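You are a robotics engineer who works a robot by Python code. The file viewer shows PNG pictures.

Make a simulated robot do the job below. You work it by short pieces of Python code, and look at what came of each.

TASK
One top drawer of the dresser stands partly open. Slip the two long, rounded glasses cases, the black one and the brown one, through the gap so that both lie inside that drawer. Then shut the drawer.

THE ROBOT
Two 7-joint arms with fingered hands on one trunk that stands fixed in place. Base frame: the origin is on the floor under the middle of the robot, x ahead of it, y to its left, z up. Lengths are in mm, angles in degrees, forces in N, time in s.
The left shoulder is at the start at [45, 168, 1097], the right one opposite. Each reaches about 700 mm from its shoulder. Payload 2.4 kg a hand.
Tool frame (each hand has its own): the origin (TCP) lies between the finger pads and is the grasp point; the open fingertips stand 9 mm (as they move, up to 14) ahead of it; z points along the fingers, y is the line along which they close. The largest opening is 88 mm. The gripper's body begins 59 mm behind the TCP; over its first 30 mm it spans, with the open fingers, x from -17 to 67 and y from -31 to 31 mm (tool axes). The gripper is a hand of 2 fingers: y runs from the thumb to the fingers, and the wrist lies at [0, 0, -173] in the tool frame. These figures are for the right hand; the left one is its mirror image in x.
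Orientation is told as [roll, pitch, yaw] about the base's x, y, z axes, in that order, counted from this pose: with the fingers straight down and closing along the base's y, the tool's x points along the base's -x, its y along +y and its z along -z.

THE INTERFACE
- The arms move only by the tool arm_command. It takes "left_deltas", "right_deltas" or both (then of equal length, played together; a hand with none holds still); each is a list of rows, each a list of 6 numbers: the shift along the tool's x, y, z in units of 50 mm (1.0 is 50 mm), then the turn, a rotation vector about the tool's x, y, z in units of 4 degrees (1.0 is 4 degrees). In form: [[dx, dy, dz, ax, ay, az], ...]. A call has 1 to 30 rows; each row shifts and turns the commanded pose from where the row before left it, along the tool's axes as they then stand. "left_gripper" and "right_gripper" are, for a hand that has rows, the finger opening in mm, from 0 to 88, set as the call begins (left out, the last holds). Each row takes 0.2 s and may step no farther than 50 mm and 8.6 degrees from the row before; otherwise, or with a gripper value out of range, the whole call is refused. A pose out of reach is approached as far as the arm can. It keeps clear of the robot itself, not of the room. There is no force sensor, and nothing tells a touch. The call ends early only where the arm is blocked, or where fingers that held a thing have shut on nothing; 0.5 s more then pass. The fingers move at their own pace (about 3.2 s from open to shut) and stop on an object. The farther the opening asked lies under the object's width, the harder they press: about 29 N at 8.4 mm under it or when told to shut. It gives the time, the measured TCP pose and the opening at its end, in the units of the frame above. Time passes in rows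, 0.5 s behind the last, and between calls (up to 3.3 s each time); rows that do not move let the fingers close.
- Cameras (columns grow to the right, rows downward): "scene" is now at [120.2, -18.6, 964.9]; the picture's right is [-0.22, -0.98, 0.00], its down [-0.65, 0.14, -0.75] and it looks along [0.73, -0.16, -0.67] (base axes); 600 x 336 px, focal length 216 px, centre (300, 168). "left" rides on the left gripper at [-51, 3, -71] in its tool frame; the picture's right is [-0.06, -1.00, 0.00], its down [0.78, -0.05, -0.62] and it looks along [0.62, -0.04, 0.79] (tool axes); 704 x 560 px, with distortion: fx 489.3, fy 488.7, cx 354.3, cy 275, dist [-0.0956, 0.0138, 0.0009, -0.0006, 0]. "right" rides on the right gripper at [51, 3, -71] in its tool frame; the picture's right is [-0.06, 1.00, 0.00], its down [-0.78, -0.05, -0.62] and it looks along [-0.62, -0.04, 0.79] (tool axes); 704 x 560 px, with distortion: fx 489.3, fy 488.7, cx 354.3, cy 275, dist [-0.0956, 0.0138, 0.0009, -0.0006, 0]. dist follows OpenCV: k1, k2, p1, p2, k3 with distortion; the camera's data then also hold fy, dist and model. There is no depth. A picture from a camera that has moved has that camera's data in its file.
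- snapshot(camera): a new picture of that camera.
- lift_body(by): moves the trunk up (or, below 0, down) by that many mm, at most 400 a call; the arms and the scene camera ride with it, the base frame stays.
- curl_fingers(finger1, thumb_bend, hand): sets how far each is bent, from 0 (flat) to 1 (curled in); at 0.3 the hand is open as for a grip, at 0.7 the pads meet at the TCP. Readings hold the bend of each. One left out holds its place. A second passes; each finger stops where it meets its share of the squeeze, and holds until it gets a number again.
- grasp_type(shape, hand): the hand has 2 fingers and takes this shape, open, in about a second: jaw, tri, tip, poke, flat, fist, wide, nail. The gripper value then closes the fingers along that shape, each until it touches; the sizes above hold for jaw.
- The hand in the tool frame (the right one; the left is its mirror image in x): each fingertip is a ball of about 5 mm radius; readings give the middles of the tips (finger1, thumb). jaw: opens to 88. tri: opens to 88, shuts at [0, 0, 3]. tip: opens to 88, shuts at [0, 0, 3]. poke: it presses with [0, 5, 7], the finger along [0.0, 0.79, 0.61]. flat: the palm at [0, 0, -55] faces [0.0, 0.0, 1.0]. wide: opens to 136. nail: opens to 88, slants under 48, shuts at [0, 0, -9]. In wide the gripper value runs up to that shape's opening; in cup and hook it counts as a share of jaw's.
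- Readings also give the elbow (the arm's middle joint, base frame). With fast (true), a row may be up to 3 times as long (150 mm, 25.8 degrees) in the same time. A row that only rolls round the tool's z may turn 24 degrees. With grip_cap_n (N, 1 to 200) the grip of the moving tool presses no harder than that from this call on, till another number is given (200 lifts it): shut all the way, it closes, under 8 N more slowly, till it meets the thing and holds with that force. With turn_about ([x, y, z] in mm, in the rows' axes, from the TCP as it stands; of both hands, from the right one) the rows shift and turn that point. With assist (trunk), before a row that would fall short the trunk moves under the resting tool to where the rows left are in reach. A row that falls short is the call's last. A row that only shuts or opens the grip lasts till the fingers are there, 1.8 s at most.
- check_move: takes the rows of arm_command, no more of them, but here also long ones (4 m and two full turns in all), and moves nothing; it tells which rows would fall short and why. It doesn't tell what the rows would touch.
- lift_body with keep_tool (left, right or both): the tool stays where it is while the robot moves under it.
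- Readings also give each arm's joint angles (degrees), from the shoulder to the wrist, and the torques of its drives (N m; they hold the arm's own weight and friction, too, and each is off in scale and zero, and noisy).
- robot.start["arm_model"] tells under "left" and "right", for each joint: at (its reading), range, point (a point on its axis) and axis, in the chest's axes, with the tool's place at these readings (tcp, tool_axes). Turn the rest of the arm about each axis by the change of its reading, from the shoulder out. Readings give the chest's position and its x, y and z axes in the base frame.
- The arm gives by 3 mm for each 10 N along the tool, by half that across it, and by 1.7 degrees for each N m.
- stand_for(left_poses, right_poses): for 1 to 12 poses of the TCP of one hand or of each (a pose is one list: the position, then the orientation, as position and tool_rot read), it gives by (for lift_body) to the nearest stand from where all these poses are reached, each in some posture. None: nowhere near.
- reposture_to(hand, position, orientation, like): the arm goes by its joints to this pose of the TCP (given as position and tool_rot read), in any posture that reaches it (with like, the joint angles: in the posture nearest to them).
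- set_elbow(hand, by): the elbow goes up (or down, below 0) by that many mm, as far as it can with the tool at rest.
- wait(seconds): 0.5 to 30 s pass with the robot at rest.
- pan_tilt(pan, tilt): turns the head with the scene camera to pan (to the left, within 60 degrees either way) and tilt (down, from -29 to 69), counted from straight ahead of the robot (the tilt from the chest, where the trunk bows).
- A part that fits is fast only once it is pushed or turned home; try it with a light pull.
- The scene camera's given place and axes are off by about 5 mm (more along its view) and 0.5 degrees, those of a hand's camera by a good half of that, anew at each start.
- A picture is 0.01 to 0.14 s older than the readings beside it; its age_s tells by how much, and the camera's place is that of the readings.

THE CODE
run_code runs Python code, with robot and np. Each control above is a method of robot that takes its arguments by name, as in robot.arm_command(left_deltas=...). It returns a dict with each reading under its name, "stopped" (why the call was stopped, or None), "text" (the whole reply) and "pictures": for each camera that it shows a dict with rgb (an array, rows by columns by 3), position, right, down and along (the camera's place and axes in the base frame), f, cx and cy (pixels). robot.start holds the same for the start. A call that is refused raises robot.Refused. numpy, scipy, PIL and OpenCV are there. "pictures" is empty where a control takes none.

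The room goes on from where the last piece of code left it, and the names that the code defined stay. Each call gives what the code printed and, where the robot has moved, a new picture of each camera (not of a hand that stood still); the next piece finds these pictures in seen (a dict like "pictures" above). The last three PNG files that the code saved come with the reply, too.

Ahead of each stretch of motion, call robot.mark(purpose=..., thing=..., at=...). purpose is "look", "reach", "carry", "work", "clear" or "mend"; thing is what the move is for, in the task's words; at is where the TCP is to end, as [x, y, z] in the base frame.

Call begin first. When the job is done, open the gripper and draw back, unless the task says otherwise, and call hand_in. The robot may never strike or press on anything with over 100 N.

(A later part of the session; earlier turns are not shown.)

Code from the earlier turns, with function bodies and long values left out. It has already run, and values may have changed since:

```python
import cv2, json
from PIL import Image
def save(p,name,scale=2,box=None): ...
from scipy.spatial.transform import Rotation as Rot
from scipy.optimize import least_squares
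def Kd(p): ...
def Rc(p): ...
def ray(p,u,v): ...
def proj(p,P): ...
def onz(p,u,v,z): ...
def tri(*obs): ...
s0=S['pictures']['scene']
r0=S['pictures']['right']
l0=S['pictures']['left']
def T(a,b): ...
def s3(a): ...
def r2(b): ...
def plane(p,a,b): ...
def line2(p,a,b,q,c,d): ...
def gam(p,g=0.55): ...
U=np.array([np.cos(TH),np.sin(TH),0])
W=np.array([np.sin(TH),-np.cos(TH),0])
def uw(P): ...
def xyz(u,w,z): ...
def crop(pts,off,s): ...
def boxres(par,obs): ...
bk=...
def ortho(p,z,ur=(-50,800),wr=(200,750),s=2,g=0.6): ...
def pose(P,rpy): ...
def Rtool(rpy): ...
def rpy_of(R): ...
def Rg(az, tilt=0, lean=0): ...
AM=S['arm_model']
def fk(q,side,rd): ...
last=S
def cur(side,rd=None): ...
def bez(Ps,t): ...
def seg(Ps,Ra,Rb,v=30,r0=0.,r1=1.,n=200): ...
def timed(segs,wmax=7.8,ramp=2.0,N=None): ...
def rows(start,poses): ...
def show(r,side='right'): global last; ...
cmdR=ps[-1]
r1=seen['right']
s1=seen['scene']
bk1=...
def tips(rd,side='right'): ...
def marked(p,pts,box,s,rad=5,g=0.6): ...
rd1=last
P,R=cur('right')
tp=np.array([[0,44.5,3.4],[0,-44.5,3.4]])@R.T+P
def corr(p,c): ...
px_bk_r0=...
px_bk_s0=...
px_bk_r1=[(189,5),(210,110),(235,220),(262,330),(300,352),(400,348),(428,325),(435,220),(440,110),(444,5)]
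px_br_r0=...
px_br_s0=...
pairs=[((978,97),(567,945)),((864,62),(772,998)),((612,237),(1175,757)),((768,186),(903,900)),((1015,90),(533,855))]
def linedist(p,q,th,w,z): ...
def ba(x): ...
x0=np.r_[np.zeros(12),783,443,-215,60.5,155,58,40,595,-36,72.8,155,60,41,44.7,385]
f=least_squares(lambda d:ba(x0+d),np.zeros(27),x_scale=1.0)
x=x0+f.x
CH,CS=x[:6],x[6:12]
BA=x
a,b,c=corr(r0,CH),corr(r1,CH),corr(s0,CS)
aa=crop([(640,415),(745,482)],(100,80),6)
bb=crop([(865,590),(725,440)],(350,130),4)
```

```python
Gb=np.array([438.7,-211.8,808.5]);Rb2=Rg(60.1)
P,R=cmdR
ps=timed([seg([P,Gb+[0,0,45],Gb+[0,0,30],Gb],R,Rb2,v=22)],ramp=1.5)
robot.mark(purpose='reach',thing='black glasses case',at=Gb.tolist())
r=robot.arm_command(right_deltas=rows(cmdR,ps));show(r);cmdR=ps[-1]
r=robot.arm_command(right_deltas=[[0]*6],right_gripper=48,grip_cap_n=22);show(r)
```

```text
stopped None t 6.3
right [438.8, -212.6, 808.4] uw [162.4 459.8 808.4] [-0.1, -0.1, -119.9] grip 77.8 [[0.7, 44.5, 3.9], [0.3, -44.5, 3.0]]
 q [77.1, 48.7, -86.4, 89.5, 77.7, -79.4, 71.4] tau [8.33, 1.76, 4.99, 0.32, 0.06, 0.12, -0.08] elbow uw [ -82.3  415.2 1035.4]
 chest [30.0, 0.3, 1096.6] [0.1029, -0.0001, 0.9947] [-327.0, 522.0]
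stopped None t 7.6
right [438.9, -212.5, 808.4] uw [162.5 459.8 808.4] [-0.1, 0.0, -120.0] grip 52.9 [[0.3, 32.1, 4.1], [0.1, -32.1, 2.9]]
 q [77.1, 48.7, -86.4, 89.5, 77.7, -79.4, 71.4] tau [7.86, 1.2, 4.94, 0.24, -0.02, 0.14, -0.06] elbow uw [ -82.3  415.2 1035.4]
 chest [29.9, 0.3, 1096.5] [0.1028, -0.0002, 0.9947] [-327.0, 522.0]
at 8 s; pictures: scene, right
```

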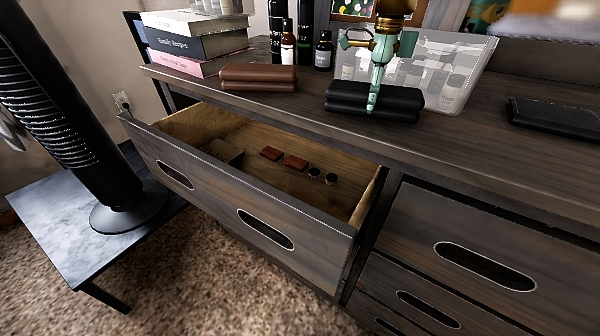

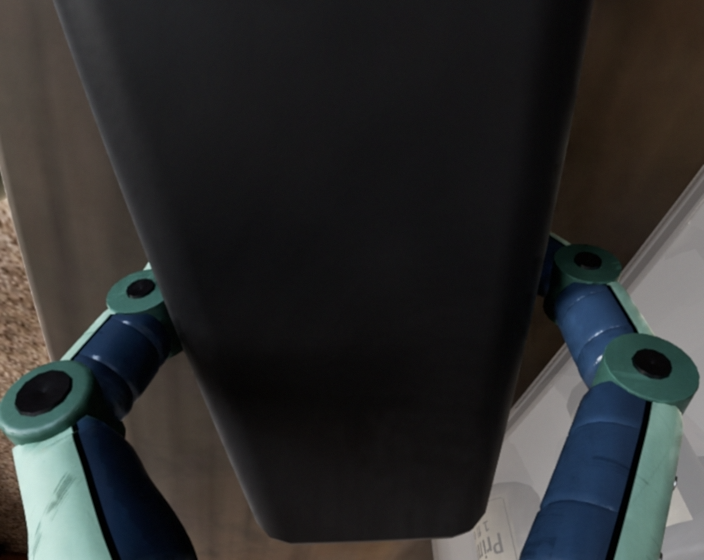

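```python
s2=corr(seen['scene'],CS);r2p=corr(seen['right'],CH);rd2=last
P,R=cur('right')
pts=np.array([[0,0,-59],[0,0,-91],[0,0,-118],[0,0,-173],[51,3,-71],[0,-32,3],[0,32,3]])@R.T+P
Image.fromarray(marked(s2,pts,(310,0,450,135),9,rad=2,g=.8)).save('t2.png')
def ik(P,R,rd,side,q0,ez=None):
    lo,hi=np.array(AM[side]['range']).T
    def f(q):
        pts,p,r=fk(q,side,rd)
        e=[p-P,200*Rot.from_matrix(R.T@r).as_rotvec(),0.01*(q-q0)]
        if ez is not None: e.append([0.1*(pts[3][2]-ez)])
        return np.concatenate(e)
    s=least_squares(f,np.clip(q0,lo+.01,hi-.01),bounds=(lo,hi));return s.x,np.linalg.norm(s.fun[:6]),fk(s.x,side,rd)[0]
def chest(dz,x,pitch):
    c,s=np.cos(np.radians(pitch)),np.sin(np.radians(pitch))
    return {'chest position':[x,0,1097+dz],'chest axes':[[c,0,-s],[0,1,0],[s,0,c]]}
q0=np.array(last['right_joint angles'])
for nm,rd in (('0',last),('-200',chest(-200,45,9)),('-280',chest(-280,68,14))):
    for pn,Pp,Rr in (('above',xyz(240,328,835),Rg(44.6)),('placeK',xyz(240,332,558),Rg(44.6)),('graspB',np.array([588,-36,808]),Rg(73,25)),('placeB',xyz(415,332,558),Rg(44.6,25))):
        q,e,pts=ik(Pp,Rr,rd,'right',q0);print(nm,pn,round(e,1),q,'elbow',uw(pts[3]),'wrist',uw(pts[5]))
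```

```text
0 above 0.0 [ 78.7  31.1 -85.7  98.8  74.9 -87.8 112.8] elbow [   0.1  399.7 1025. ] wrist [ 240.2  328.  1008.1]
0 placeK 0.0 [ 50.6  -0.1 -91.8  22.9  70.  -48.7  76.8] elbow [ 69.7 265.2 902.9] wrist [240.1 332.1 731.1]
0 graspB 13.8 [ 79.6  -1.2 -72.2  12.1  92.1 -64.3  22.8] elbow [ 122.8  312.9 1028.2] wrist [315.1 462.1 966.5]
0 placeB 72.2 [  53.8  -11.1 -101.1   12.1   89.9  -20.2   69.3] elbow [105.1 229.  917.2] wrist [280.9 300.7 752.9]
-200 above 0.0 [ 107.9   31.1  -77.9  100.9  101.2 -104.8  117.6] elbow [ 14.8 414.7 939.2] wrist [ 240.2  328.  1008.1]
-200 placeK 0.0 [ 71.4  30.1 -87.3  94.5  65.3 -81.  111.2] elbow [  2.9 396.8 781.7] wrist [240.2 332.  731.1]
-200 graspB 0.0 [101.5   7.8 -70.4  32.6  93.2 -86.2  42. ] elbow [109.6 360.5 916.5] wrist [328.3 473.9 964.9]
-200 placeB 0.0 [ 72.1   5.9 -83.1  56.2  62.1 -53.8  98. ] elbow [ 98.3 334.4 775.5] wrist [342.  331.9 714.9]
-280 above 0.0 [ 123.8   29.1  -74.6   96.7  111.8 -111.9  119.6] elbow [ 29.4 418.1 905.4] wrist [ 240.2  328.  1008.1]
-280 placeK 0.0 [ 83.5  34.6 -82.7 109.3  72.8 -91.3 118.9] elbow [  8.6 429.1 733.7] wrist [240.2 332.  731.1]
-280 graspB 0.0 [114.6   9.7 -68.1  37.4  95.  -94.5  48.5] elbow [114.7 378.4 874. ] wrist [328.3 473.9 964.9]
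-280 placeB 0.0 [ 82.2  13.2 -78.4  77.4  60.4 -67.5 108.7] elbow [ 95.8 380.9 719.2] wrist [342.  331.9 714.9]
at 8 s; pictures: t2.png
```

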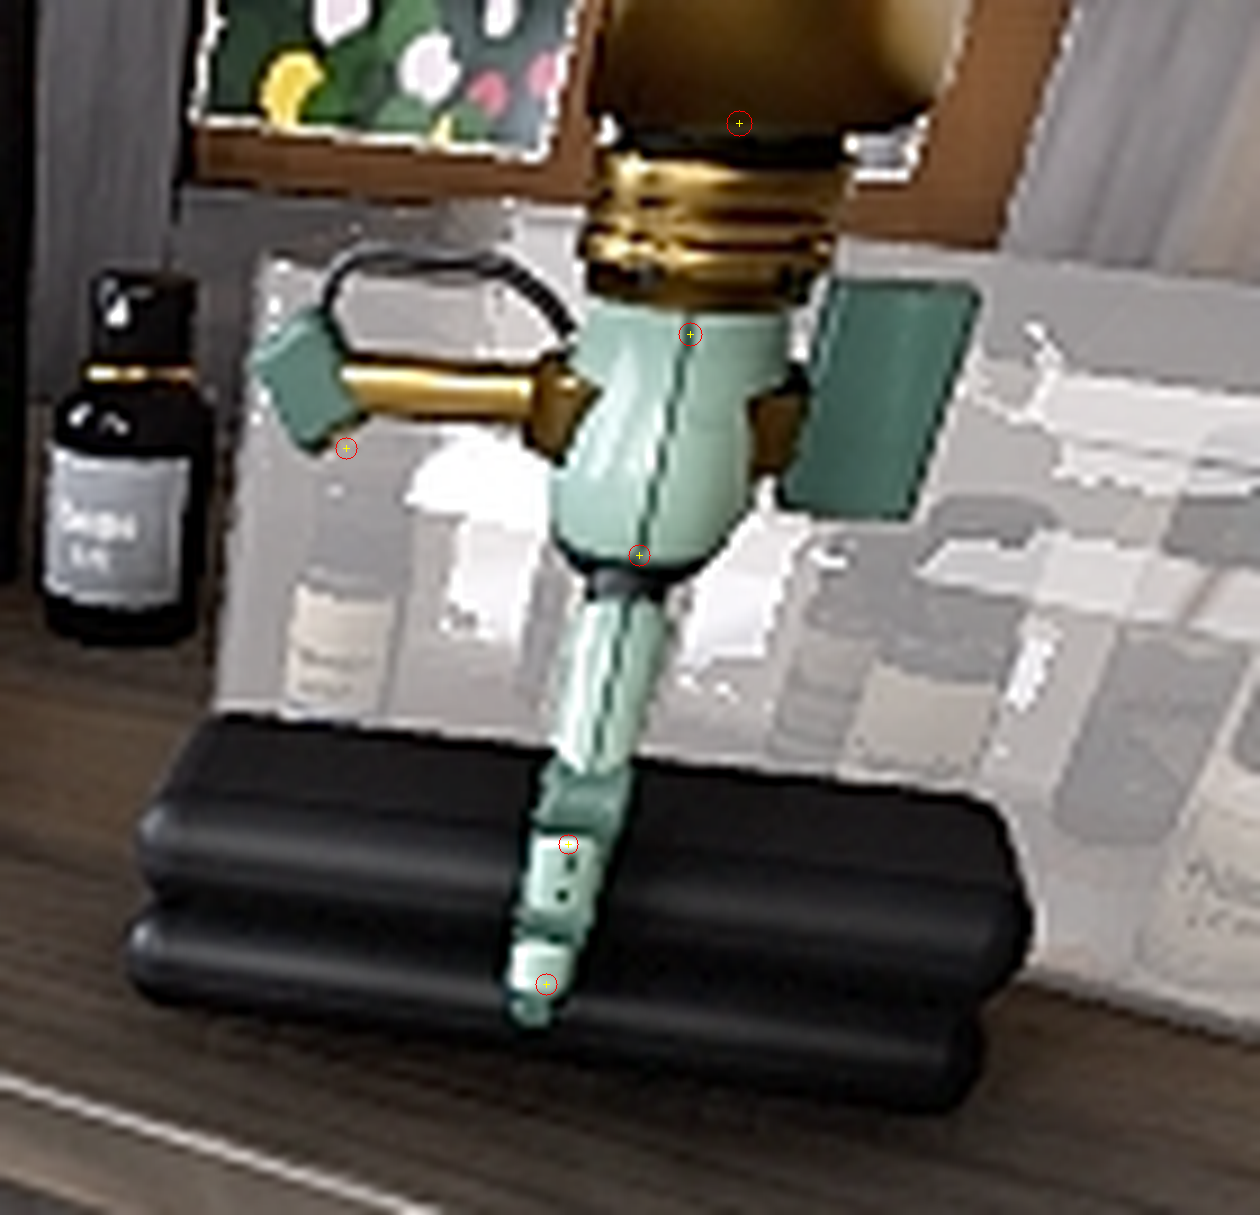

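```python
for q in [(2,200),(25,285),(47,358)]: print('edge',uw(onz(r2p,*q,786)))
b=corr(r1,CH);a=corr(r0,CH);c=corr(s0,CS)
for q in [(86,5),(95,130),(108,240)]: print('edge',uw(onz(b,*q,786)))
for q in crop([(530,0),(1440,770)],(60,0),4): print('lower edge r0',uw(onz(a,*q,762)))
def onw(p,u,v,w):
    o,r=ray(p,u,v);return o+r*(w-o@W)/(r@W)
def onu(p,u,v,uu):
    o,r=ray(p,u,v);return o+r*(uu-o@U)/(r@U)
print('lower edge s',uw(onw(c,*crop([(1400,350)],(100,80),6)[0],380)),'rail',uw(onw(c,*crop([(1400,412)],(100,80),6)[0],396)))
print('right wall outer',uw(line2(b,r2((5,143)),r2((183,168)),a,*crop([(722,160),(830,0)],(60,0),4))))
for z in (670,680):
    print('right wall inner',uw(onz(a,*crop([(770,188)],(60,0),4)[0],z)),'left wall top',uw(onz(c,*crop([(480,190)],(100,80),6)[0],z)),uw(onz(a,*crop([(1350,720)],(350,130),4)[0],z)))
    print('box front',uw(onz(a,*crop([(815,0)],(350,130),4)[0],z)),uw(onz(a,*crop([(1375,675)],(350,130),4)[0],z)),uw(onz(b,*r2((25,115)),z)))
for z in (520,530,540): print('junction',uw(onz(c,*crop([(850,283)],(100,80),6)[0],z)))
def sim(poses,rd,side,q0):
    q=np.array(q0,float);out=[]
    for p,r in poses:
        q,e,pts=ik(p,r,rd,side,q);out.append((q,e,pts))
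    return out
o=sim(ps,rd1,'right',rd1['right_joint angles']);print('model',o[-1][0],'real',last['right_joint angles'])
Rd=Rg(44.6);P,R=cmdR
A=xyz(228,326,755)
ps=timed([seg([P,P+[0,0,32],P+[0,0,34],xyz(190,405,842)],R,Rg(53),v=22,r0=.3),seg([xyz(190,405,842),xyz(228,326,842),xyz(228,326,842),xyz(228,326,810),A],Rg(53),Rd,v=24,r1=.5)])
for p,_ in ps: print(uw(p),rpy_of(_)[2].round(1))
full=ps+timed([seg([A,xyz(228,326,720),xyz(228,341,700),xyz(228,341,660)],Rd,Rd,v=25),seg([xyz(228,341,660),xyz(228,341,548)],Rd,Rd,v=25)])
print(robot.check_move(right_deltas=rows(cmdR,full))['text'])
for q,e,pts in sim(full,last,'right',last['right_joint angles'])[::3]: print(q,round(e,1),uw(pts[3]))
```

```text
edge [148.6 380.1 786. ]
edge [123.1 380.4 786. ]
edge [ 94.9 381.  786. ]
edge [179.4 380.7 786. ]
edge [139.  380.6 786. ]
edge [ 92.7 381.6 786. ]
lower edge r0 [ 77.  380.5 762. ]
lower edge r0 [277.4 381.5 762. ]
lower edge s [191.  380.  765.9] rail [195.3 396.  733.3]
right wall outer [[106.2 272.2 664.5]
 [108.  324.8 665.1]]
right wall inner [121.6 406.5 670. ] left wall top [685.3 396.9 670. ] [681.4 296.5 670. ]
box front [364.9 282.2 670. ] [669.4 282.9 670. ] [117.4 283.  670. ]
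right wall inner [121.6 403.5 680. ] left wall top [664.6 386.8 680. ] [668.1 296.2 680. ]
box front [359.1 282.2 680. ] [656.3 282.9 680. ] [121.1 289.3 680. ]
junction [674.7 599.8 520. ]
junction [661.2 588.5 530. ]
junction [647.7 577.3 540. ]
model [ 77.9  48.3 -87.5  88.4  78.3 -79.   70.8] real [77.1, 48.7, -86.4, 89.5, 77.7, -79.4, 71.4]
[162.9 459.1 813.8] -119.9
[163.5 457.8 829.5] -119.9
[170.8 443.2 840.6] -123.6
[180.3 424.4 842. ] -125.6
[189.7 405.6 842. ] -127.0
[199.7 384.9 842. ] -128.2
[209.6 364.2 841.4] -129.8
[219.5 343.6 838.5] -132.3
[226.5 329.  823.7] -135.4
[227.9 326.3 801. ] -135.4
[228. 326. 778.] -135.4
[228.  326.  760.8] -135.4
[228. 326. 755.] -135.4
every row is in reach
right fingertips at the last pose, as now bent (base frame): [[424.0, -105.0, 544.0], [379.0, -59.0, 545.0]]
[ 77.7  48.5 -86.2  88.9  78.2 -80.2  70.9] 0.0 [ -79.7  416.4 1035. ]
[ 80.3  46.6 -85.1  95.9  78.9 -84.9  84.9] 0.0 [ -69.   417.6 1042.7]
[ 79.8  39.4 -85.7 101.3  76.9 -86.7 101.6] 0.0 [ -35.9  411.8 1034.9]
[ 75.1  32.6 -88.3  99.4  71.3 -83.7 113. ] 0.0 [  -9.8  398.3 1010.4]
[ 70.5  30.6 -90.8  93.8  67.1 -78.2 111.1] 0.0 [ -6.9 389.3 989.7]
[ 66.3  28.1 -92.7  85.2  64.6 -72.1 107.2] 0.0 [ -2.7 378.3 970.4]
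[ 59.8  21.8 -94.3  68.   63.1 -62.5  99.6] 0.0 [ 11.4 352.6 940. ]
[ 52.3   9.6 -93.5  40.2  66.2 -51.8  85.8] 0.0 [ 41.4 301.8 907.4]
at 8 s; pictures: scene
```

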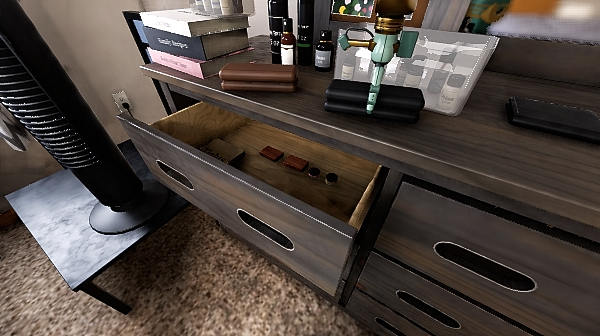

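```python
robot.mark(purpose='carry',thing='black glasses case',at=xyz(228,340,545).tolist())
r=robot.arm_command(right_deltas=rows(cmdR,ps));show(r);cmdR=ps[-1]
```

```text
stopped None t 10.5
right [390.5, -70.5, 755.5] uw [228.  324.8 755.5] [-0.2, 0.0, -135.3] grip 53.1 [[0.3, 32.1, 4.1], [0.1, -33.1, 3.1]]
 q [69.7, 30.9, -89.7, 94.7, 66.4, -79.0, 111.4] tau [8.61, 0.48, 4.75, 1.32, -0.04, 0.15, -0.03] elbow uw [-10.6 387.9 989.3]
 chest [29.6, 0.9, 1096.8] [0.1028, 0.0004, 0.9947] [-327.0, 522.0]
at 11 s; pictures: scene, right
```

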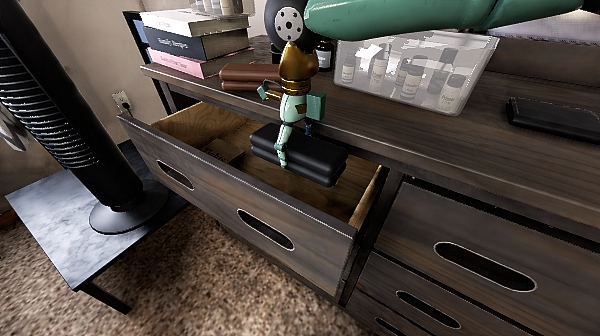

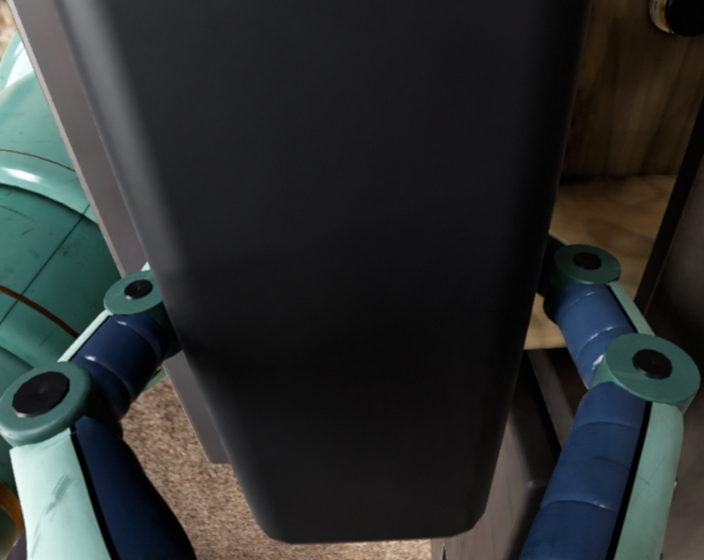

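```python
s3p=corr(seen['scene'],CS);r3p=corr(seen['right'],CH);rd3=last
P,R=cur('right');pts,tc,_=fk(last['right_joint angles'],'right',last)
pp=np.vstack([np.array([[0,0,-59],[0,0,-91],[0,0,-118],[0,0,-173]])@R.T+P,pts[3:6]+(P-tc)])
Image.fromarray(marked(s3p,pp,(230,0,600,200),5,rad=2,g=.7)).save('t2.png')
save(gam(r3p,.5),'r3.png',2)
print('junction',[uw(onu(r3p,*q,120)) for q in ((570,179),(670,176))])
print('wall top outer',[uw(onu(r3p,*q,107)) for q in ((530,349),(565,349))])
print('front corner',uw(tri((r3p,210,462),(c,*s3((1057,715))))[0]))
print('depth wrist',(pp[3]-s3p['position'])@s3p['along'])
```

```text
junction [array([120. , 471.7, 520.9]), array([120. , 545.4, 521.6])]
wall top outer [array([107. , 403.3, 666.7]), array([107. , 420.1, 667.9])]
front corner [ 98.8 257.3 716.9]
depth wrist 226.16058247277792
at 11 s; pictures: t2.png, r3.png
```

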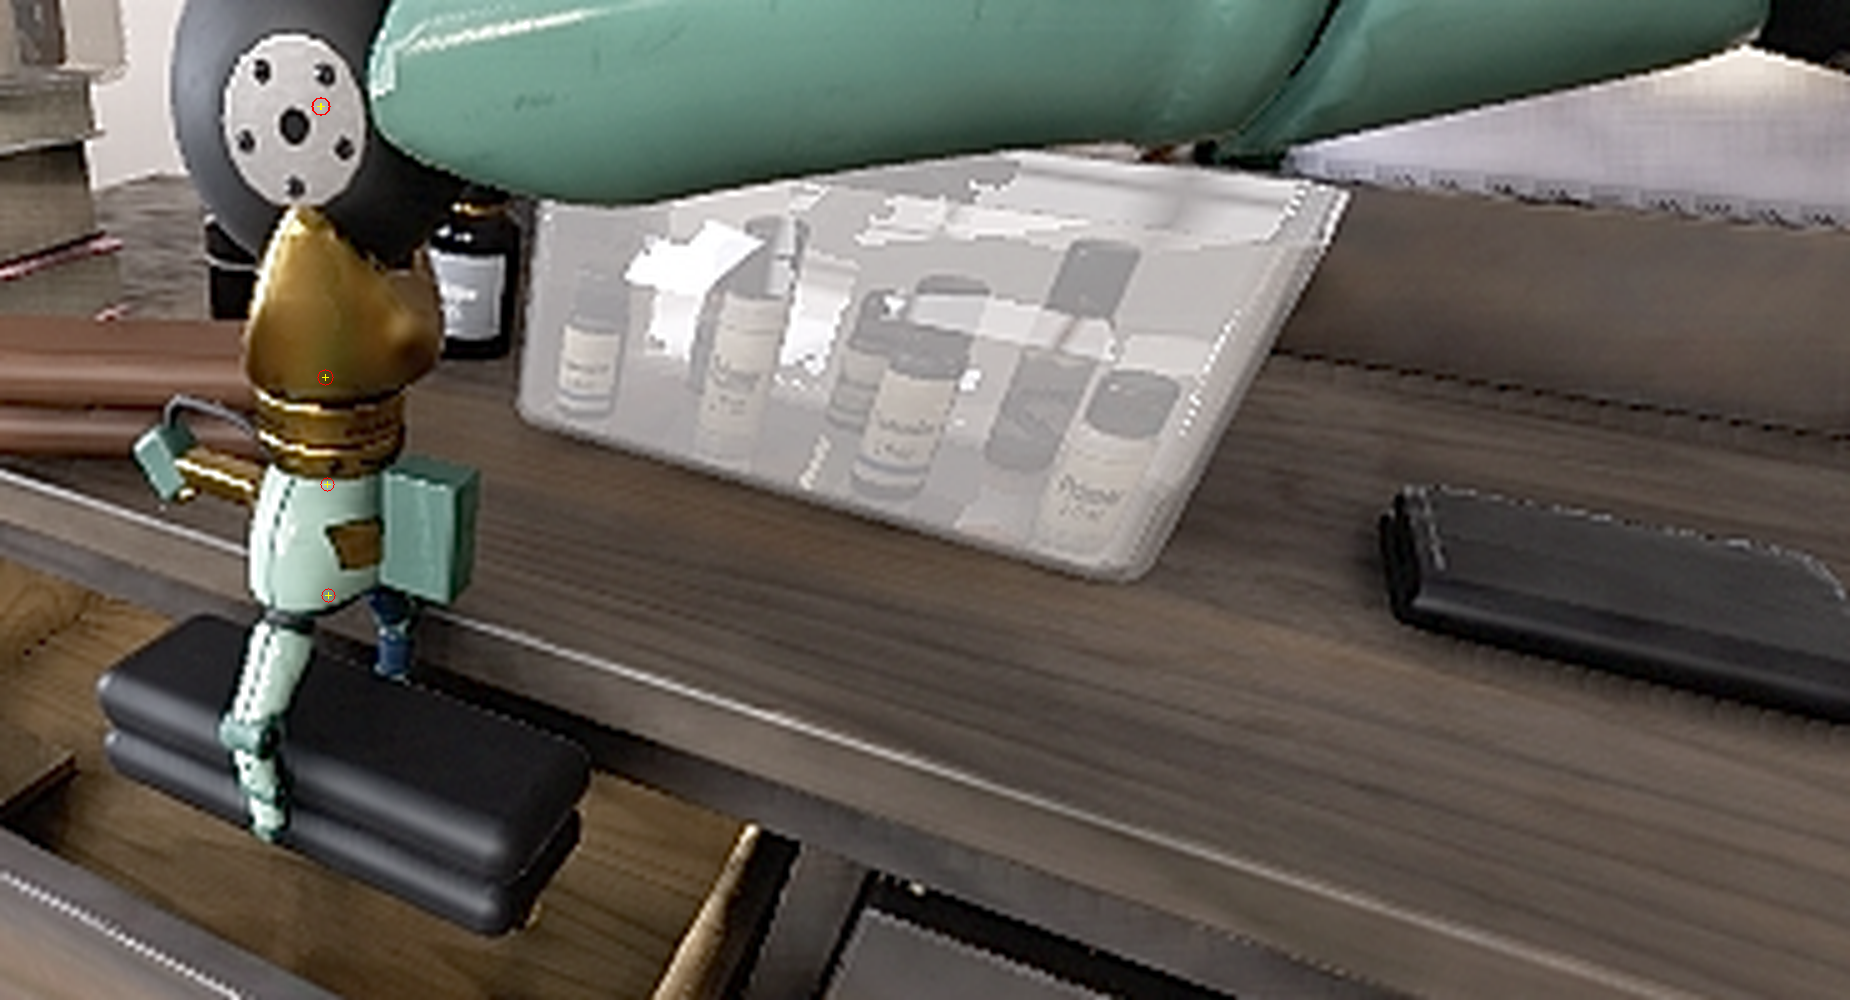

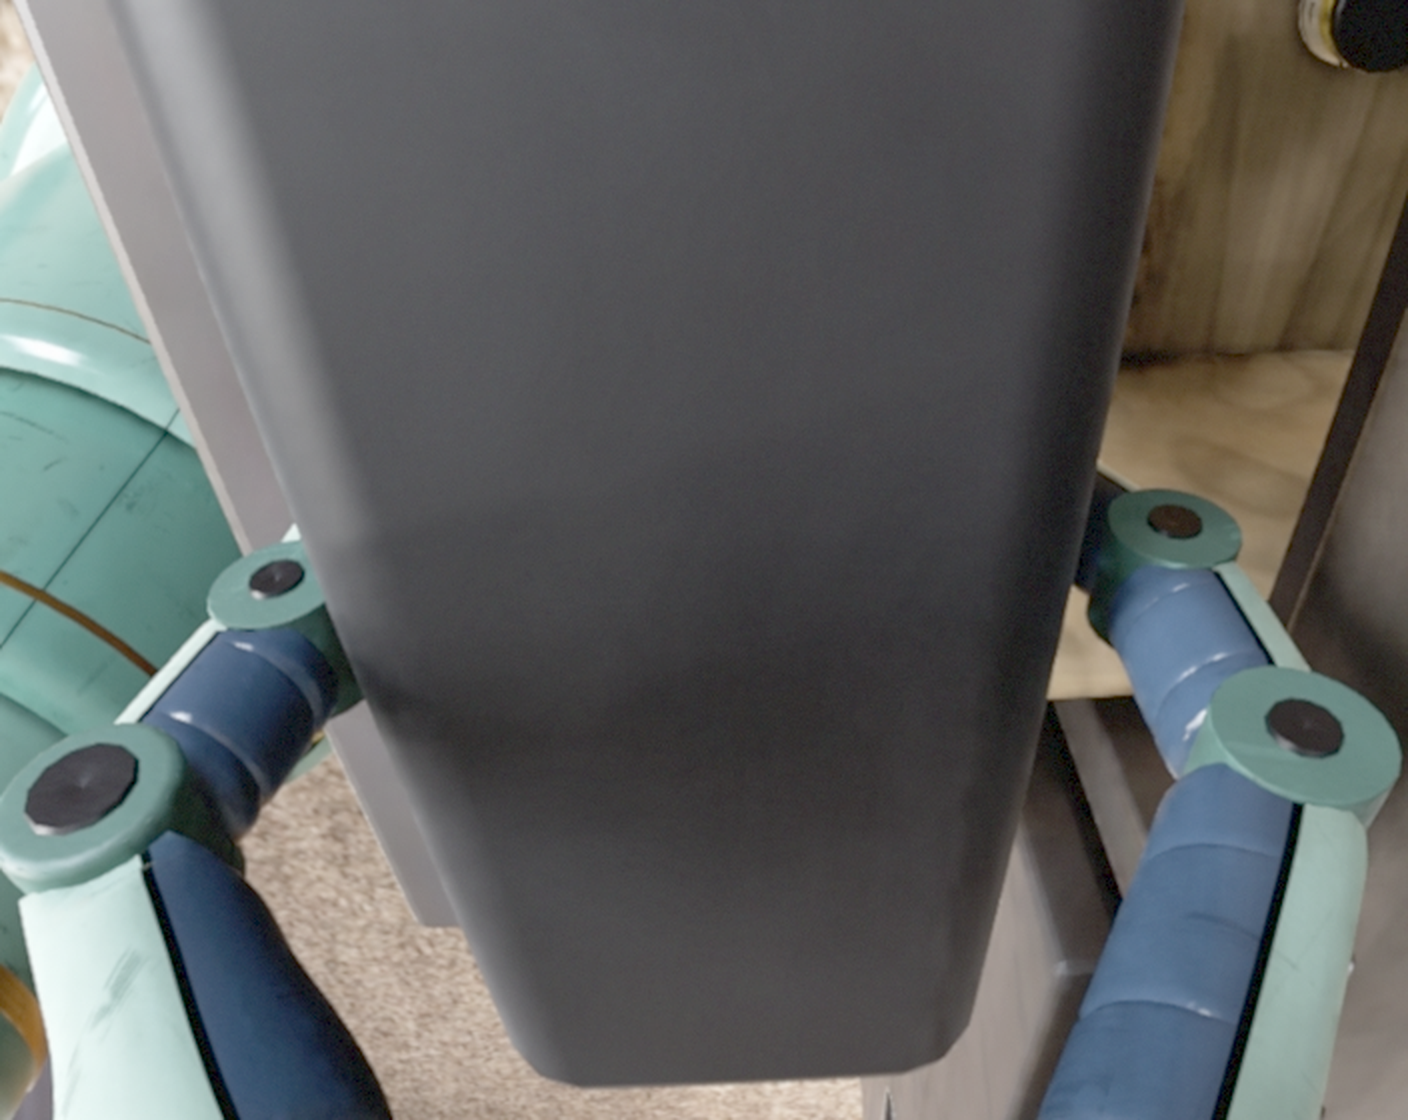

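```python
P,R=cmdR;E=xyz(224,337,542.5)
ps=timed([seg([P,xyz(228,326,720),xyz(224,337,705),xyz(224,337,660)],Rd,Rd,v=26),seg([xyz(224,337,660),xyz(224,337,565)],Rd,Rd,v=26),seg([xyz(224,337,565),E],Rd,Rd,v=10)])
ck=robot.check_move(right_deltas=rows(cmdR,ps+[(E-[0,0,4],Rd)]))['text'];print(ck)
if 'every row is in reach' in ck:
    robot.mark(purpose='carry',thing='black glasses case',at=E.tolist())
    r=robot.arm_command(right_deltas=rows(cmdR,ps));show(r);cmdR=ps[-1]
```

```text
right hand would fall short: row 13 (row 13: the arm is stretched; short by 5.0 mm and 0.0 degrees; the last pose is in reach with the trunk moved by -50.0 mm; with assist the robot looks for a place from which the rows are in reach)
right fingertips at the last pose, as now bent (base frame): [[418.0, -105.0, 535.0], [372.0, -58.0, 536.0]]
at 11 s; pictures: scene
```

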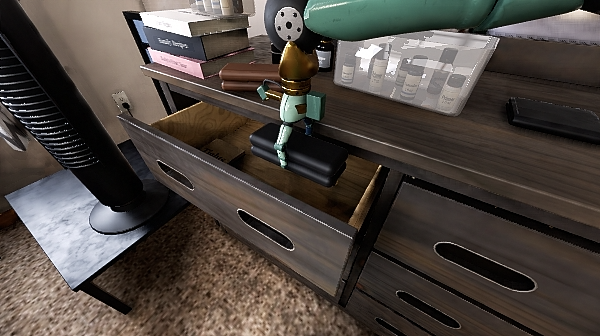

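```python
robot.mark(purpose='carry',thing='black glasses case',at=E.tolist())
r=robot.lift_body(by=-40);show(r)
P,R=cur('right');cmdR=(P,R)
ps=timed([seg([P,P-[0,0,12],xyz(224,337,695),xyz(224,337,660)],R,Rd,v=26),seg([xyz(224,337,660),xyz(224,337,565)],Rd,Rd,v=26),seg([xyz(224,337,565),E],Rd,Rd,v=10)])
ck=robot.check_move(right_deltas=rows(cmdR,ps+[(E-[0,0,4],Rd)]))['text'];print(ck)
if 'every row is in reach' in ck and r['stopped'] is None and abs(uw(P)[1]-326)<6:
    r=robot.arm_command(right_deltas=rows(cmdR,ps));show(r);cmdR=ps[-1]
```

```text
stopped None t 11.6
right [390.1, -71.1, 714.9] uw [227.3 324.9 714.9] [-0.1, 0.0, -135.4] grip 53.1 [[0.3, 32.1, 4.1], [0.1, -33.1, 3.1]]
 q [49.3, 26.5, -60.4, 96.5, 48.8, -96.7, 101.4] tau [8.14, 0.2, 3.69, 2.09, -0.03, 0.2, -0.08] elbow uw [-27.2 350.4 878.8]
 chest [33.9, 1.1, 1059.0] [0.1259, 0.0004, 0.992] [-287.0, 562.0]
every row is in reach
right fingertips at the last pose, as now bent (base frame): [[420.0, -105.0, 535.0], [374.0, -59.0, 536.0]]
stopped None t 14.1
right [396.4, -81.6, 544.1] uw [224.4 336.8 544.1] [-0.1, 0.0, -135.3] grip 53.1 [[0.3, 32.1, 4.1], [0.1, -33.1, 3.1]]
 q [41.4, 13.2, -64.1, 53.5, 40.4, -65.2, 84.0] tau [6.07, 0.18, 1.6, 2.21, 0.04, 0.13, 0.01] elbow uw [  6.1 292.2 841.3]
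 chest [33.8, 1.4, 1059.1] [0.1258, 0.0007, 0.9921] [-287.0, 562.0]
at 14 s; pictures: scene, right, left
```

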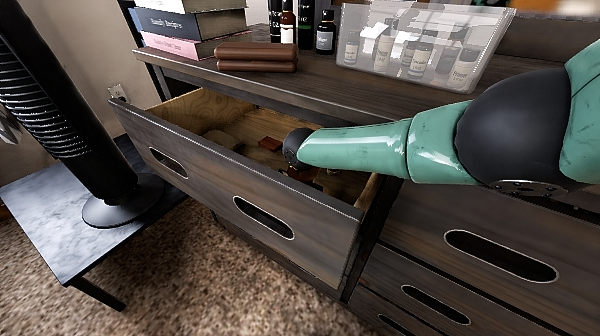

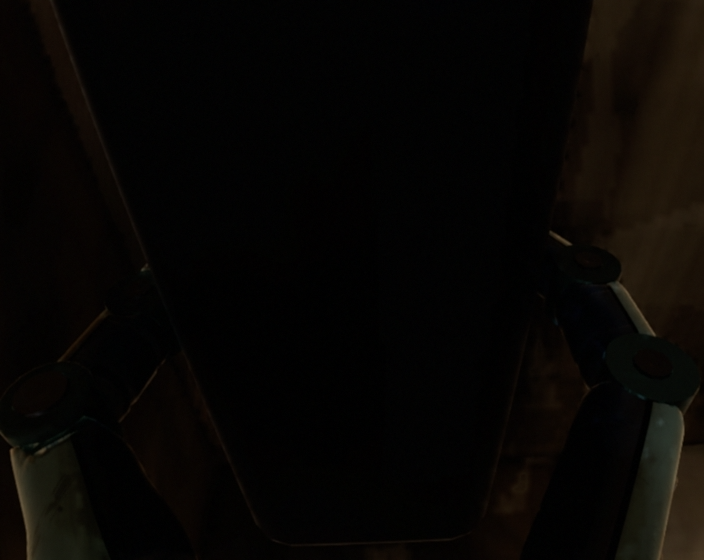

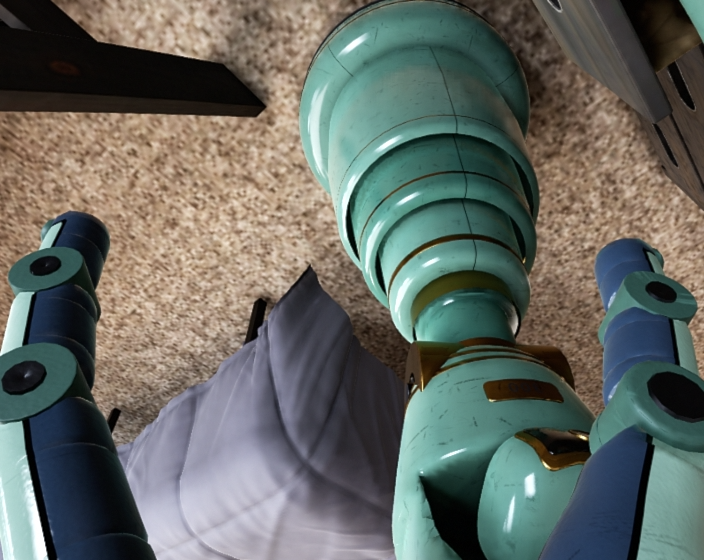

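```python
s4=corr(seen['scene'],CS)
P,R=cmdR;M=xyz(325,365,885);Rm=Rg(58,16)
ps=timed([seg([P,xyz(224,337,580)],Rd,Rd,v=22),seg([xyz(224,337,580),xyz(224,337,660)],Rd,Rd,v=36),
          seg([xyz(224,337,660),xyz(224,337,690),xyz(226,327,700),xyz(232,326,735)],Rd,Rd,v=36),
          seg([xyz(232,326,735),xyz(238,326,770),xyz(252,326,805)],Rd,Rg(44.6,3),v=36),
          seg([xyz(252,326,805),xyz(276,326,870),M],Rg(44.6,3),Rm,v=34)])
ck=robot.check_move(right_deltas=rows(cmdR,ps))['text'];print(ck)
o=sim(ps,last,'right',last['right_joint angles'])
for (q,e,pts),(p,_) in zip(o,ps): print(uw(p),round(e,1),uw(pts[3]))
if 'every row is in reach' in ck and min(pts[3][2] for q,e,pts in o)>835:
    robot.mark(purpose='clear',thing='black glasses case',at=M.tolist())
    r=robot.arm_command(right_deltas=[[0]*6],right_gripper=72);show(r)
    r=robot.arm_command(right_deltas=rows(cmdR,ps));show(r);cmdR=ps[-1]
```

```text
every row is in reach
right fingertips at the last pose, as now bent (base frame): [[516.0, -47.0, 881.0], [461.0, -13.0, 882.0]]
[224.  337.  547.8] 0.0 [  9.2 294.3 843.5]
[224.  337.  563.9] 0.0 [  0.3 302.1 845.3]
[224.  337.  588.6] 0.0 [ -9.9 312.5 849.1]
[224.  337.  623.5] 0.0 [-19.5 325.  856.1]
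[224.  337.  658.5] 0.0 [-24.8 335.7 864.1]
[225.5 332.5 693. ] 0.0 [-25.2 343.5 871.7]
[230.6 326.4 727. ] 0.0 [-18.5 349.  879.6]
[237.6 326.  761.2] 0.0 [-11.  355.  889.5]
[248.  326.  794.5] 0.0 [  0.7 359.4 900.6]
[260.8 327.1 825.6] 0.0 [ 11.8 363.6 912.8]
[278.2 333.6 852.8] 0.0 [ 22.8 367.2 926.3]
[300.3 346.7 873.2] 0.0 [ 34.7 369.2 940.4]
[318.7 360.1 882.8] 0.0 [ 44.2 369.1 950.5]
[325. 365. 885.] 0.0 [ 47.5 368.7 953.7]
stopped None t 15.4
right [395.2, -82.5, 541.1] uw [222.9 336.6 541.1] [-0.1, 0.0, -135.4] grip 73.2 [[0.4, 41.3, 4.0], [-0.3, -42.1, 2.5]]
 q [41.3, 13.1, -64.1, 53.2, 40.5, -65.0, 83.9] tau [7.28, 0.02, 2.21, 2.05, -0.02, 0.1, -0.03] elbow uw [  6.1 292.2 841.3]
 chest [33.9, 1.3, 1059.0] [0.1259, 0.0006, 0.992] [-287.0, 562.0]
stopped None t 19.3
right [487.9, -33.5, 885.2] uw [323.2 367.  885.2] [0.0, 16.1, -121.8] grip 73.2 [[0.4, 41.3, 4.0], [-0.1, -41.0, 2.8]]
 q [73.3, 21.3, -54.4, 86.0, 65.6, -96.7, 84.5] tau [9.27, 0.54, 4.41, 1.81, 0.0, 0.22, -0.06] elbow uw [ 36.4 380.  965.1]
 chest [34.6, 1.4, 1059.3] [0.1257, 0.0005, 0.9921] [-287.0, 562.0]
at 19 s; pictures: scene, right
```

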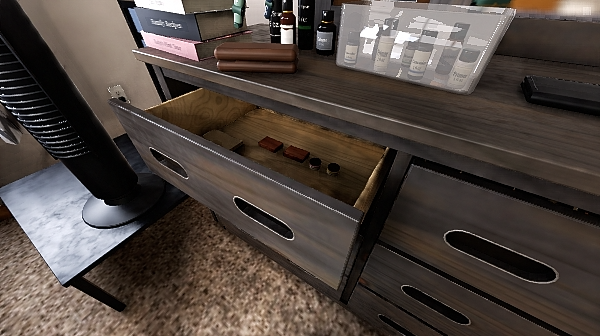

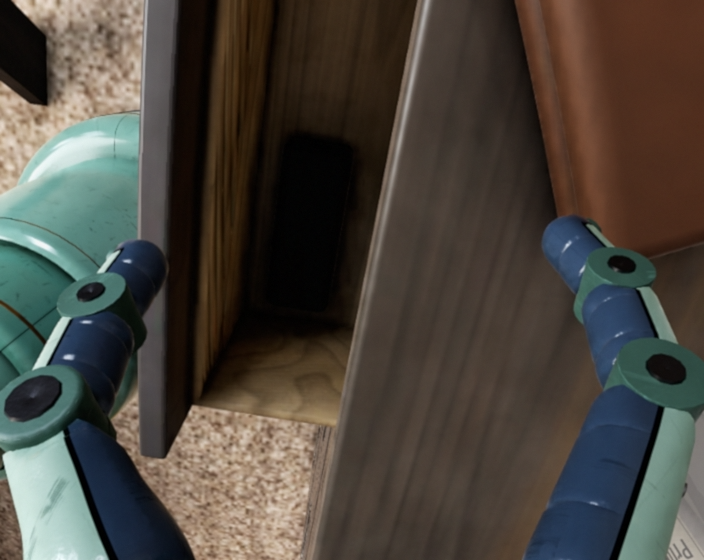

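```python
r5=corr(seen['right'],CH);s5=corr(seen['scene'],CS)
print('black',[uw(onz(r5,*q,556)) for q in ((288,135),(352,140),(275,308),(330,310))])
print('front corner',uw(onz(r5,141,455,717)),uw(onz(r5,165,457,717)),uw(onz(r5,178,5,717)),'box',uw(onz(r5,218,5,667)),uw(onz(r5,199,397,667)))
px_br_r5=[(515,5),(535,105),(554,200),(660,253),(698,243)]
ob=[ray(corr(r0,CH),*q) for q in px_br_r0]+[ray(corr(s0,CS),*q) for q in px_br_s0]+[ray(r5,*q) for q in px_br_r5]*2
f=least_squares(lambda x:boxres([x[0],x[1],787,*x[2:],8.5],ob),BA[19:25]);print(f.x,f.fun);BR=f.x
q0=np.array(last['right_joint angles'])
for dz in (-130,-160,-190):
    rd=chest(dz+2,29-dz*.115,5.9-dz*.033)
    for tl in (20,25,30):
        q,e,pts=ik(*cmdR,rd,'right',q0);s=f'{dz} {tl} M {uw(pts[3])}'
        for Pp,Rr in ((np.array([BR[0],BR[1],850]),Rg(BR[2],tl)),(np.array([BR[0],BR[1],808]),Rg(BR[2],tl)),(xyz(405,326,800),Rg(44.6,tl)),(xyz(405,337,544),Rg(44.6,tl))):
            q,e,pts=ik(Pp,Rr,rd,'right',q);s+=f' | e{e:.0f} q3 {q[2]:.0f} q4 {q[3]:.0f} {uw(pts[3]).round()}'
        print(s)
save(gam(r5,.5),'r3.png',2)
```

```text
black [array([303.1, 309.9, 556. ]), array([308.3, 362.6, 556. ]), array([143.7, 318.2, 556. ]), array([151.1, 369.4, 556. ])]
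front corner [ 98.2 256.5 717. ] [100.2 273.2 717. ] [375.5 270.1 717. ] box [382.7 274.8 667. ] [115.4 281.1 667. ]
[587.9 -35.8  72.6 151.8  60.7  40. ] [-0.3 -0.2 -0.1 -0.  -0.1  0.5  0.4 -0.3 -0.   0.5  0.4  0.9 -0.2  0.2
  0.2 -0.2 -1.9  0.6  1.3 -1.2 -1.5 -1.  -0.3 -0.3  0.4  0.5  0.6  0.1
 -0.5 -0.2  0.5  0.6  0.1 -0.5 -0.2]
-130 20 M [ 63.6 390.6 922.7] | e0 q3 -52 q4 27 [126. 343. 969.] | e0 q3 -53 q4 30 [121. 347. 943.] | e0 q3 -53 q4 72 [110. 340. 879.] | e2 q3 -56 q4 12 [142. 252. 832.]
-130 25 M [ 63.6 390.6 922.7] | e0 q3 -50 q4 36 [112. 358. 953.] | e0 q3 -50 q4 37 [108. 358. 929.] | e0 q3 -51 q4 78 [ 99. 344. 866.] | e0 q3 -57 q4 29 [113. 272. 804.]
-130 30 M [ 63.6 390.6 922.7] | e0 q3 -47 q4 41 [100. 367. 940.] | e0 q3 -48 q4 42 [ 96. 366. 917.] | e0 q3 -49 q4 82 [ 89. 344. 851.] | e0 q3 -55 q4 37 [ 94. 278. 789.]
-160 20 M [ 71.8 392.1 910.1] | e0 q3 -52 q4 27 [129. 345. 955.] | e0 q3 -52 q4 33 [121. 353. 925.] | e0 q3 -53 q4 73 [115. 346. 865.] | e0 q3 -62 q4 39 [111. 290. 781.]
-160 25 M [ 71.8 392.1 910.1] | e0 q3 -49 q4 36 [114. 360. 939.] | e0 q3 -50 q4 40 [108. 364. 911.] | e0 q3 -51 q4 79 [105. 350. 852.] | e0 q3 -60 q4 47 [ 93. 297. 767.]
-160 30 M [ 71.8 392.1 910.1] | e0 q3 -46 q4 42 [103. 370. 925.] | e0 q3 -47 q4 45 [ 97. 372. 898.] | e0 q3 -49 q4 84 [ 96. 352. 837.] | e0 q3 -58 q4 52 [ 78. 299. 755.]
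-190 20 M [ 79.9 392.1 898.9] | e0 q3 -51 q4 23 [134. 340. 947.] | e0 q3 -52 q4 34 [123. 356. 910.] | e0 q3 -52 q4 73 [122. 351. 853.] | e0 q3 -63 q4 51 [100. 310. 752.]
-190 25 M [ 79.9 392.1 898.9] | e0 q3 -49 q4 34 [119. 360. 927.] | e0 q3 -49 q4 40 [111. 368. 896.] | e0 q3 -50 q4 79 [112. 356. 839.] | e0 q3 -61 q4 57 [ 85. 315. 740.]
-190 30 M [ 79.9 392.1 898.9] | e0 q3 -46 q4 41 [108. 371. 912.] | e0 q3 -46 q4 46 [100. 376. 883.] | e0 q3 -48 q4 84 [103. 358. 825.] | e0 q3 -59 q4 62 [ 71. 316. 728.]
at 19 s; pictures: r3.png
```

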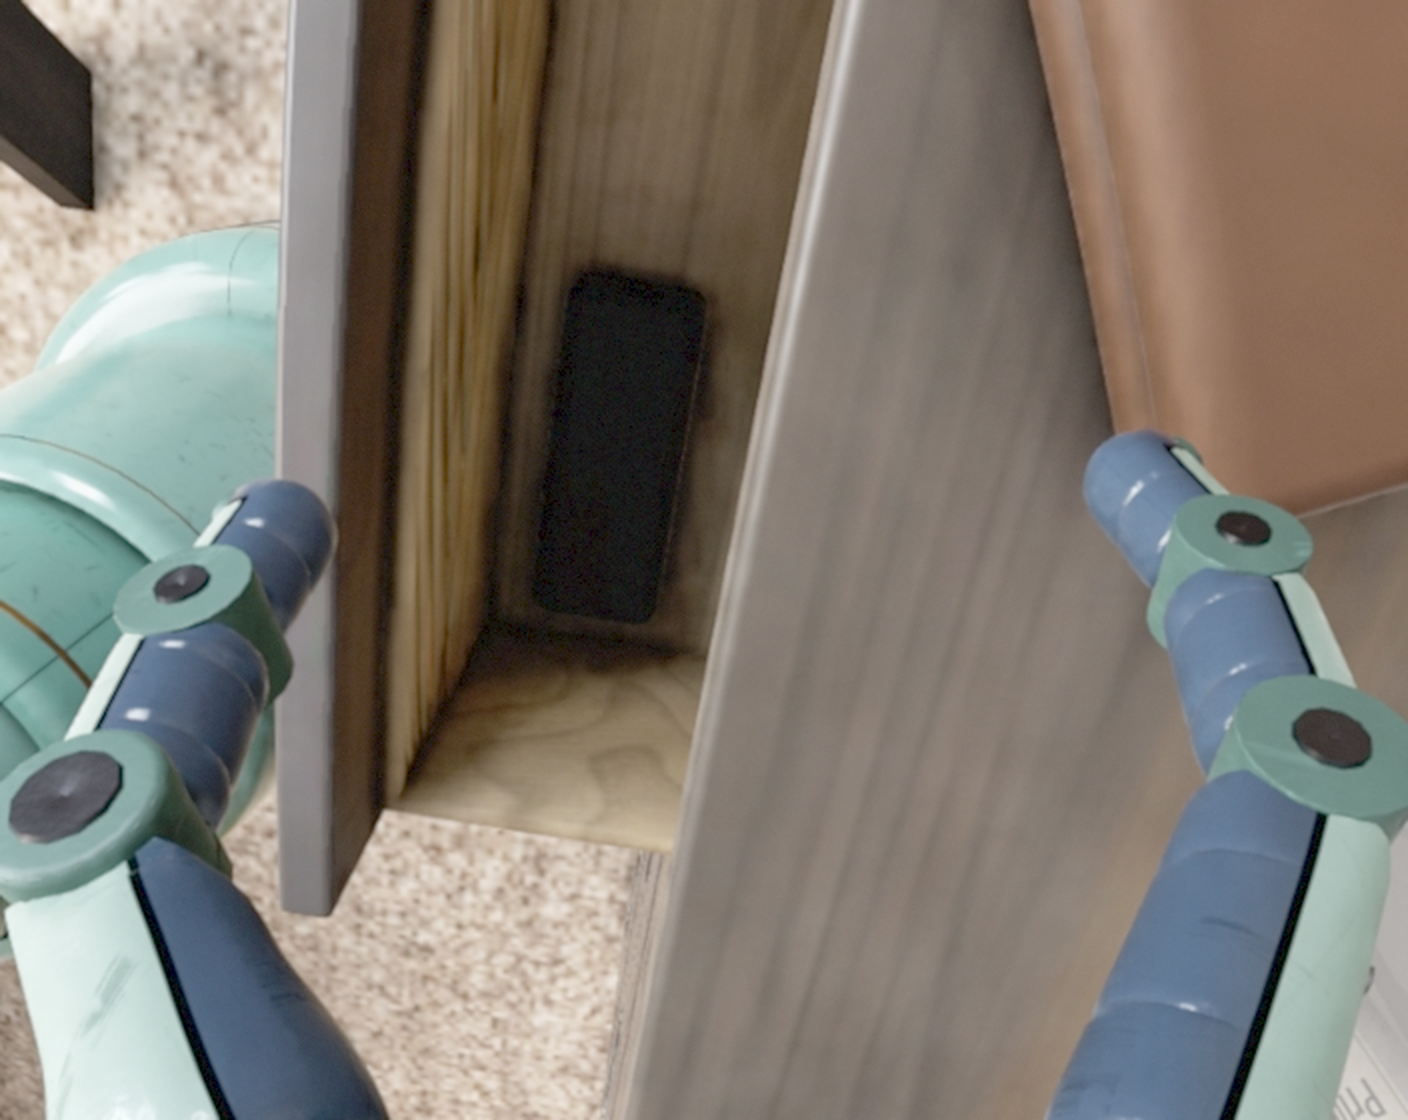

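```python
Rr=Rg(72.7,25);Rq=Rg(44.6,25)
Gr=np.array([BR[0],BR[1],805.3])-3.4*Rr[:,2]
robot.mark(purpose='reach',thing='brown glasses case',at=Gr.tolist())
r=robot.lift_body(by=-105,keep_tool='right');show(r,'both')
cmdR=cur('right');P,R=cmdR
pre=Gr+[0,0,44]-12*np.array([np.cos(np.radians(72.7)),np.sin(np.radians(72.7)),0])
ps=timed([seg([P,pre+[-12,-6,30],pre],R,Rr,v=24,r1=.8)])
full=ps+[(Gr,Rr),(xyz(405,326,835),Rq),(xyz(405,326,740),Rq),(xyz(405,337,640),Rq),(xyz(405,337,540),Rq)]
print(robot.check_move(right_deltas=rows(cmdR,full))['text'])
for (q,e,pts),(p,_) in zip(sim(full,last,'right',last['right_joint angles']),full): print(uw(p),round(e,1),q,uw(pts[3]))
```

```text
stopped None t 21.5
left [326.9, 143.7, 930.6] uw [333.4 127.8 930.6] [0.0, 0.1, 0.0] grip 88.0 [[-0.5, 49.5, 3.2], [-0.4, -49.7, 3.8]]
 q [109.2, 49.4, -61.6, 122.8, -65.5, 115.1, -9.8] tau [6.05, -0.2, 2.4, 0.12, -0.15, -0.18, 0.05] elbow uw [435.7 -68.5 990.6]
right [487.3, -33.6, 886.3] uw [322.7 366.6 886.3] [0.0, 16.1, -121.8] grip 73.2 [[0.4, 41.3, 4.0], [-0.1, -41.0, 2.8]]
 q [89.5, 19.5, -48.7, 88.2, 74.0, -109.7, 90.9] tau [9.31, 0.51, 3.54, 1.11, -0.09, 0.3, -0.09] elbow uw [ 64.8 399.5 913.5]
 chest [54.1, 0.8, 955.4] [0.203, 0.0005, 0.9792] [-182.0, 667.0]
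every row is in reach
right fingertips at the last pose, as now bent (base frame): [[555.0, 17.0, 535.0], [497.0, 75.0, 536.0]]
[325.6 371.3 886. ] 0.0 [  89.6   19.2  -49.    85.4   73.5 -108.5   88.1] [ 68.  400.3 915.8]
[334.1 385.1 884.8] 0.0 [  90.2   18.8  -49.    80.4   73.2 -106.5   82.3] [ 70.1 399.5 918.7]
[345.8 403.2 882. ] 0.0 [  91.2   17.8  -49.    73.1   72.9 -103.6   74.1] [ 74.4 397.5 922.8]
[357.8 420.6 877.1] 0.0 [  92.2   16.3  -48.8   64.9   73.  -100.5   65. ] [ 80.7 394.  927.1]
[370.  436.2 868.3] 0.0 [ 93.   14.2 -48.5  55.5  73.5 -97.   54.3] [ 89.1 388.6 930.9]
[378.5 444.1 857.1] 0.0 [ 93.4  12.3 -48.6  48.9  73.6 -94.5  48.1] [ 96.6 383.3 932.3]
[380.8 445.3 852.4] 0.0 [ 93.3  11.7 -48.8  47.5  73.3 -93.8  47.2] [ 98.6 381.6 931.7]
[391.4 439.7 808.4] 0.0 [ 88.9  10.3 -50.2  46.2  71.7 -88.6  45.8] [102.7 375.3 910.7]
[405. 326. 835.] 0.0 [ 81.7   6.4 -50.6  80.8  54.5 -96.1 102.6] [111.1 358.  877. ]
[405. 326. 740.] 0.0 [ 71.2   8.5 -55.6  80.1  48.5 -84.9 100.5] [ 91.5 350.2 829.1]
[405. 337. 640.] 0.0 [ 63.3   7.6 -59.3  68.4  44.4 -69.7  93.9] [ 80.9 332.6 795.7]
[405. 337. 540.] 0.0 [ 58.7  -0.6 -61.1  43.2  44.4 -50.8  82.7] [ 98.4 294.5 778.7]
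at 21 s; pictures: scene, left
```

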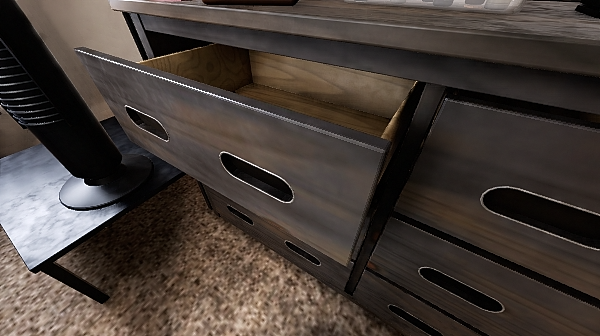

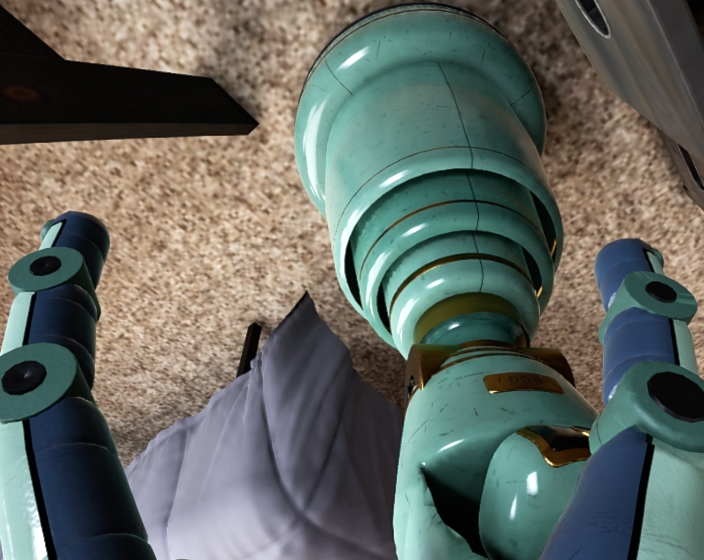

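```python
q,e,pts=ik(*cmdR,last,'right',np.array(last['right_joint angles']),ez=985)
o=sim(full,last,'right',q)
for (q,e,pts),(p,_) in list(zip(o,full))[-6:]: print(uw(p),round(e,1),q,uw(pts[3]))
if max(e for q,e,pts in o)<0.5:
    robot.mark(purpose='reach',thing='brown glasses case',at=Gr.tolist())
    r=robot.set_elbow(hand='right',by=70);show(r)
    cmdR=cur('right');P,R=cmdR
    ps=timed([seg([P,pre+[-12,-6,30],pre],R,Rr,v=24,r1=.8)])
    r=robot.arm_command(right_deltas=rows(cmdR,ps),right_gripper=80);show(r);cmdR=ps[-1]
```

```text
[380.8 445.3 852.4] 0.0 [102.2  16.4 -74.6  47.5  96.5 -83.2  48.2] [ 85.8 391.7 962.8]
[391.4 439.7 808.4] 0.0 [ 97.7  14.6 -75.8  46.2  95.  -78.3  47. ] [ 92.8 386.7 941.1]
[405. 326. 835.] 0.0 [ 98.9  14.7 -77.6  80.8  76.7 -77.7 110.9] [ 92.8 386.9 945.9]
[405. 326. 740.] 0.0 [ 88.9  15.1 -83.1  80.1  68.7 -67.8 111.2] [ 87.7 383.7 897.2]
[405. 337. 640.] 0.0 [ 79.   12.2 -87.5  68.4  63.7 -55.6 105.3] [ 88.2 365.3 850. ]
[405. 337. 540.] 0.0 [ 68.6   2.  -88.5  43.2  65.4 -41.8  91.5] [106.7 315.7 805.7]
stopped None t 22.7
right [488.5, -32.8, 883.9] uw [324.2 366.9 883.9] [0.0, 16.1, -121.8] grip 73.2 [[0.4, 41.3, 4.0], [-0.1, -41.0, 2.8]]
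 q [107.8, 28.1, -77.8, 88.1, 94.3, -89.1, 92.9] tau [9.08, 0.44, 5.3, -0.13, -0.09, 0.08, -0.01] elbow uw [ 34.8 415.5 983.2]
 chest [53.4, 0.9, 954.0] [0.2024, 0.0004, 0.9793] [-182.0, 667.0]
stopped None t 24.7
right [581.9, -48.8, 852.9] uw [379.3 444.  852.9] [-0.1, 24.7, -107.6] grip 80.1 [[0.2, 44.8, 5.2], [0.2, -44.7, 3.5]]
 q [101.7, 17.8, -73.4, 51.3, 95.2, -83.7, 50.8] tau [11.19, 0.13, 3.7, 0.9, 0.05, 0.21, 0.03] elbow uw [ 80.2 395.6 962. ]
 chest [53.6, 1.0, 954.0] [0.2026, 0.0005, 0.9793] [-182.0, 667.0]
at 25 s; pictures: scene, right
```

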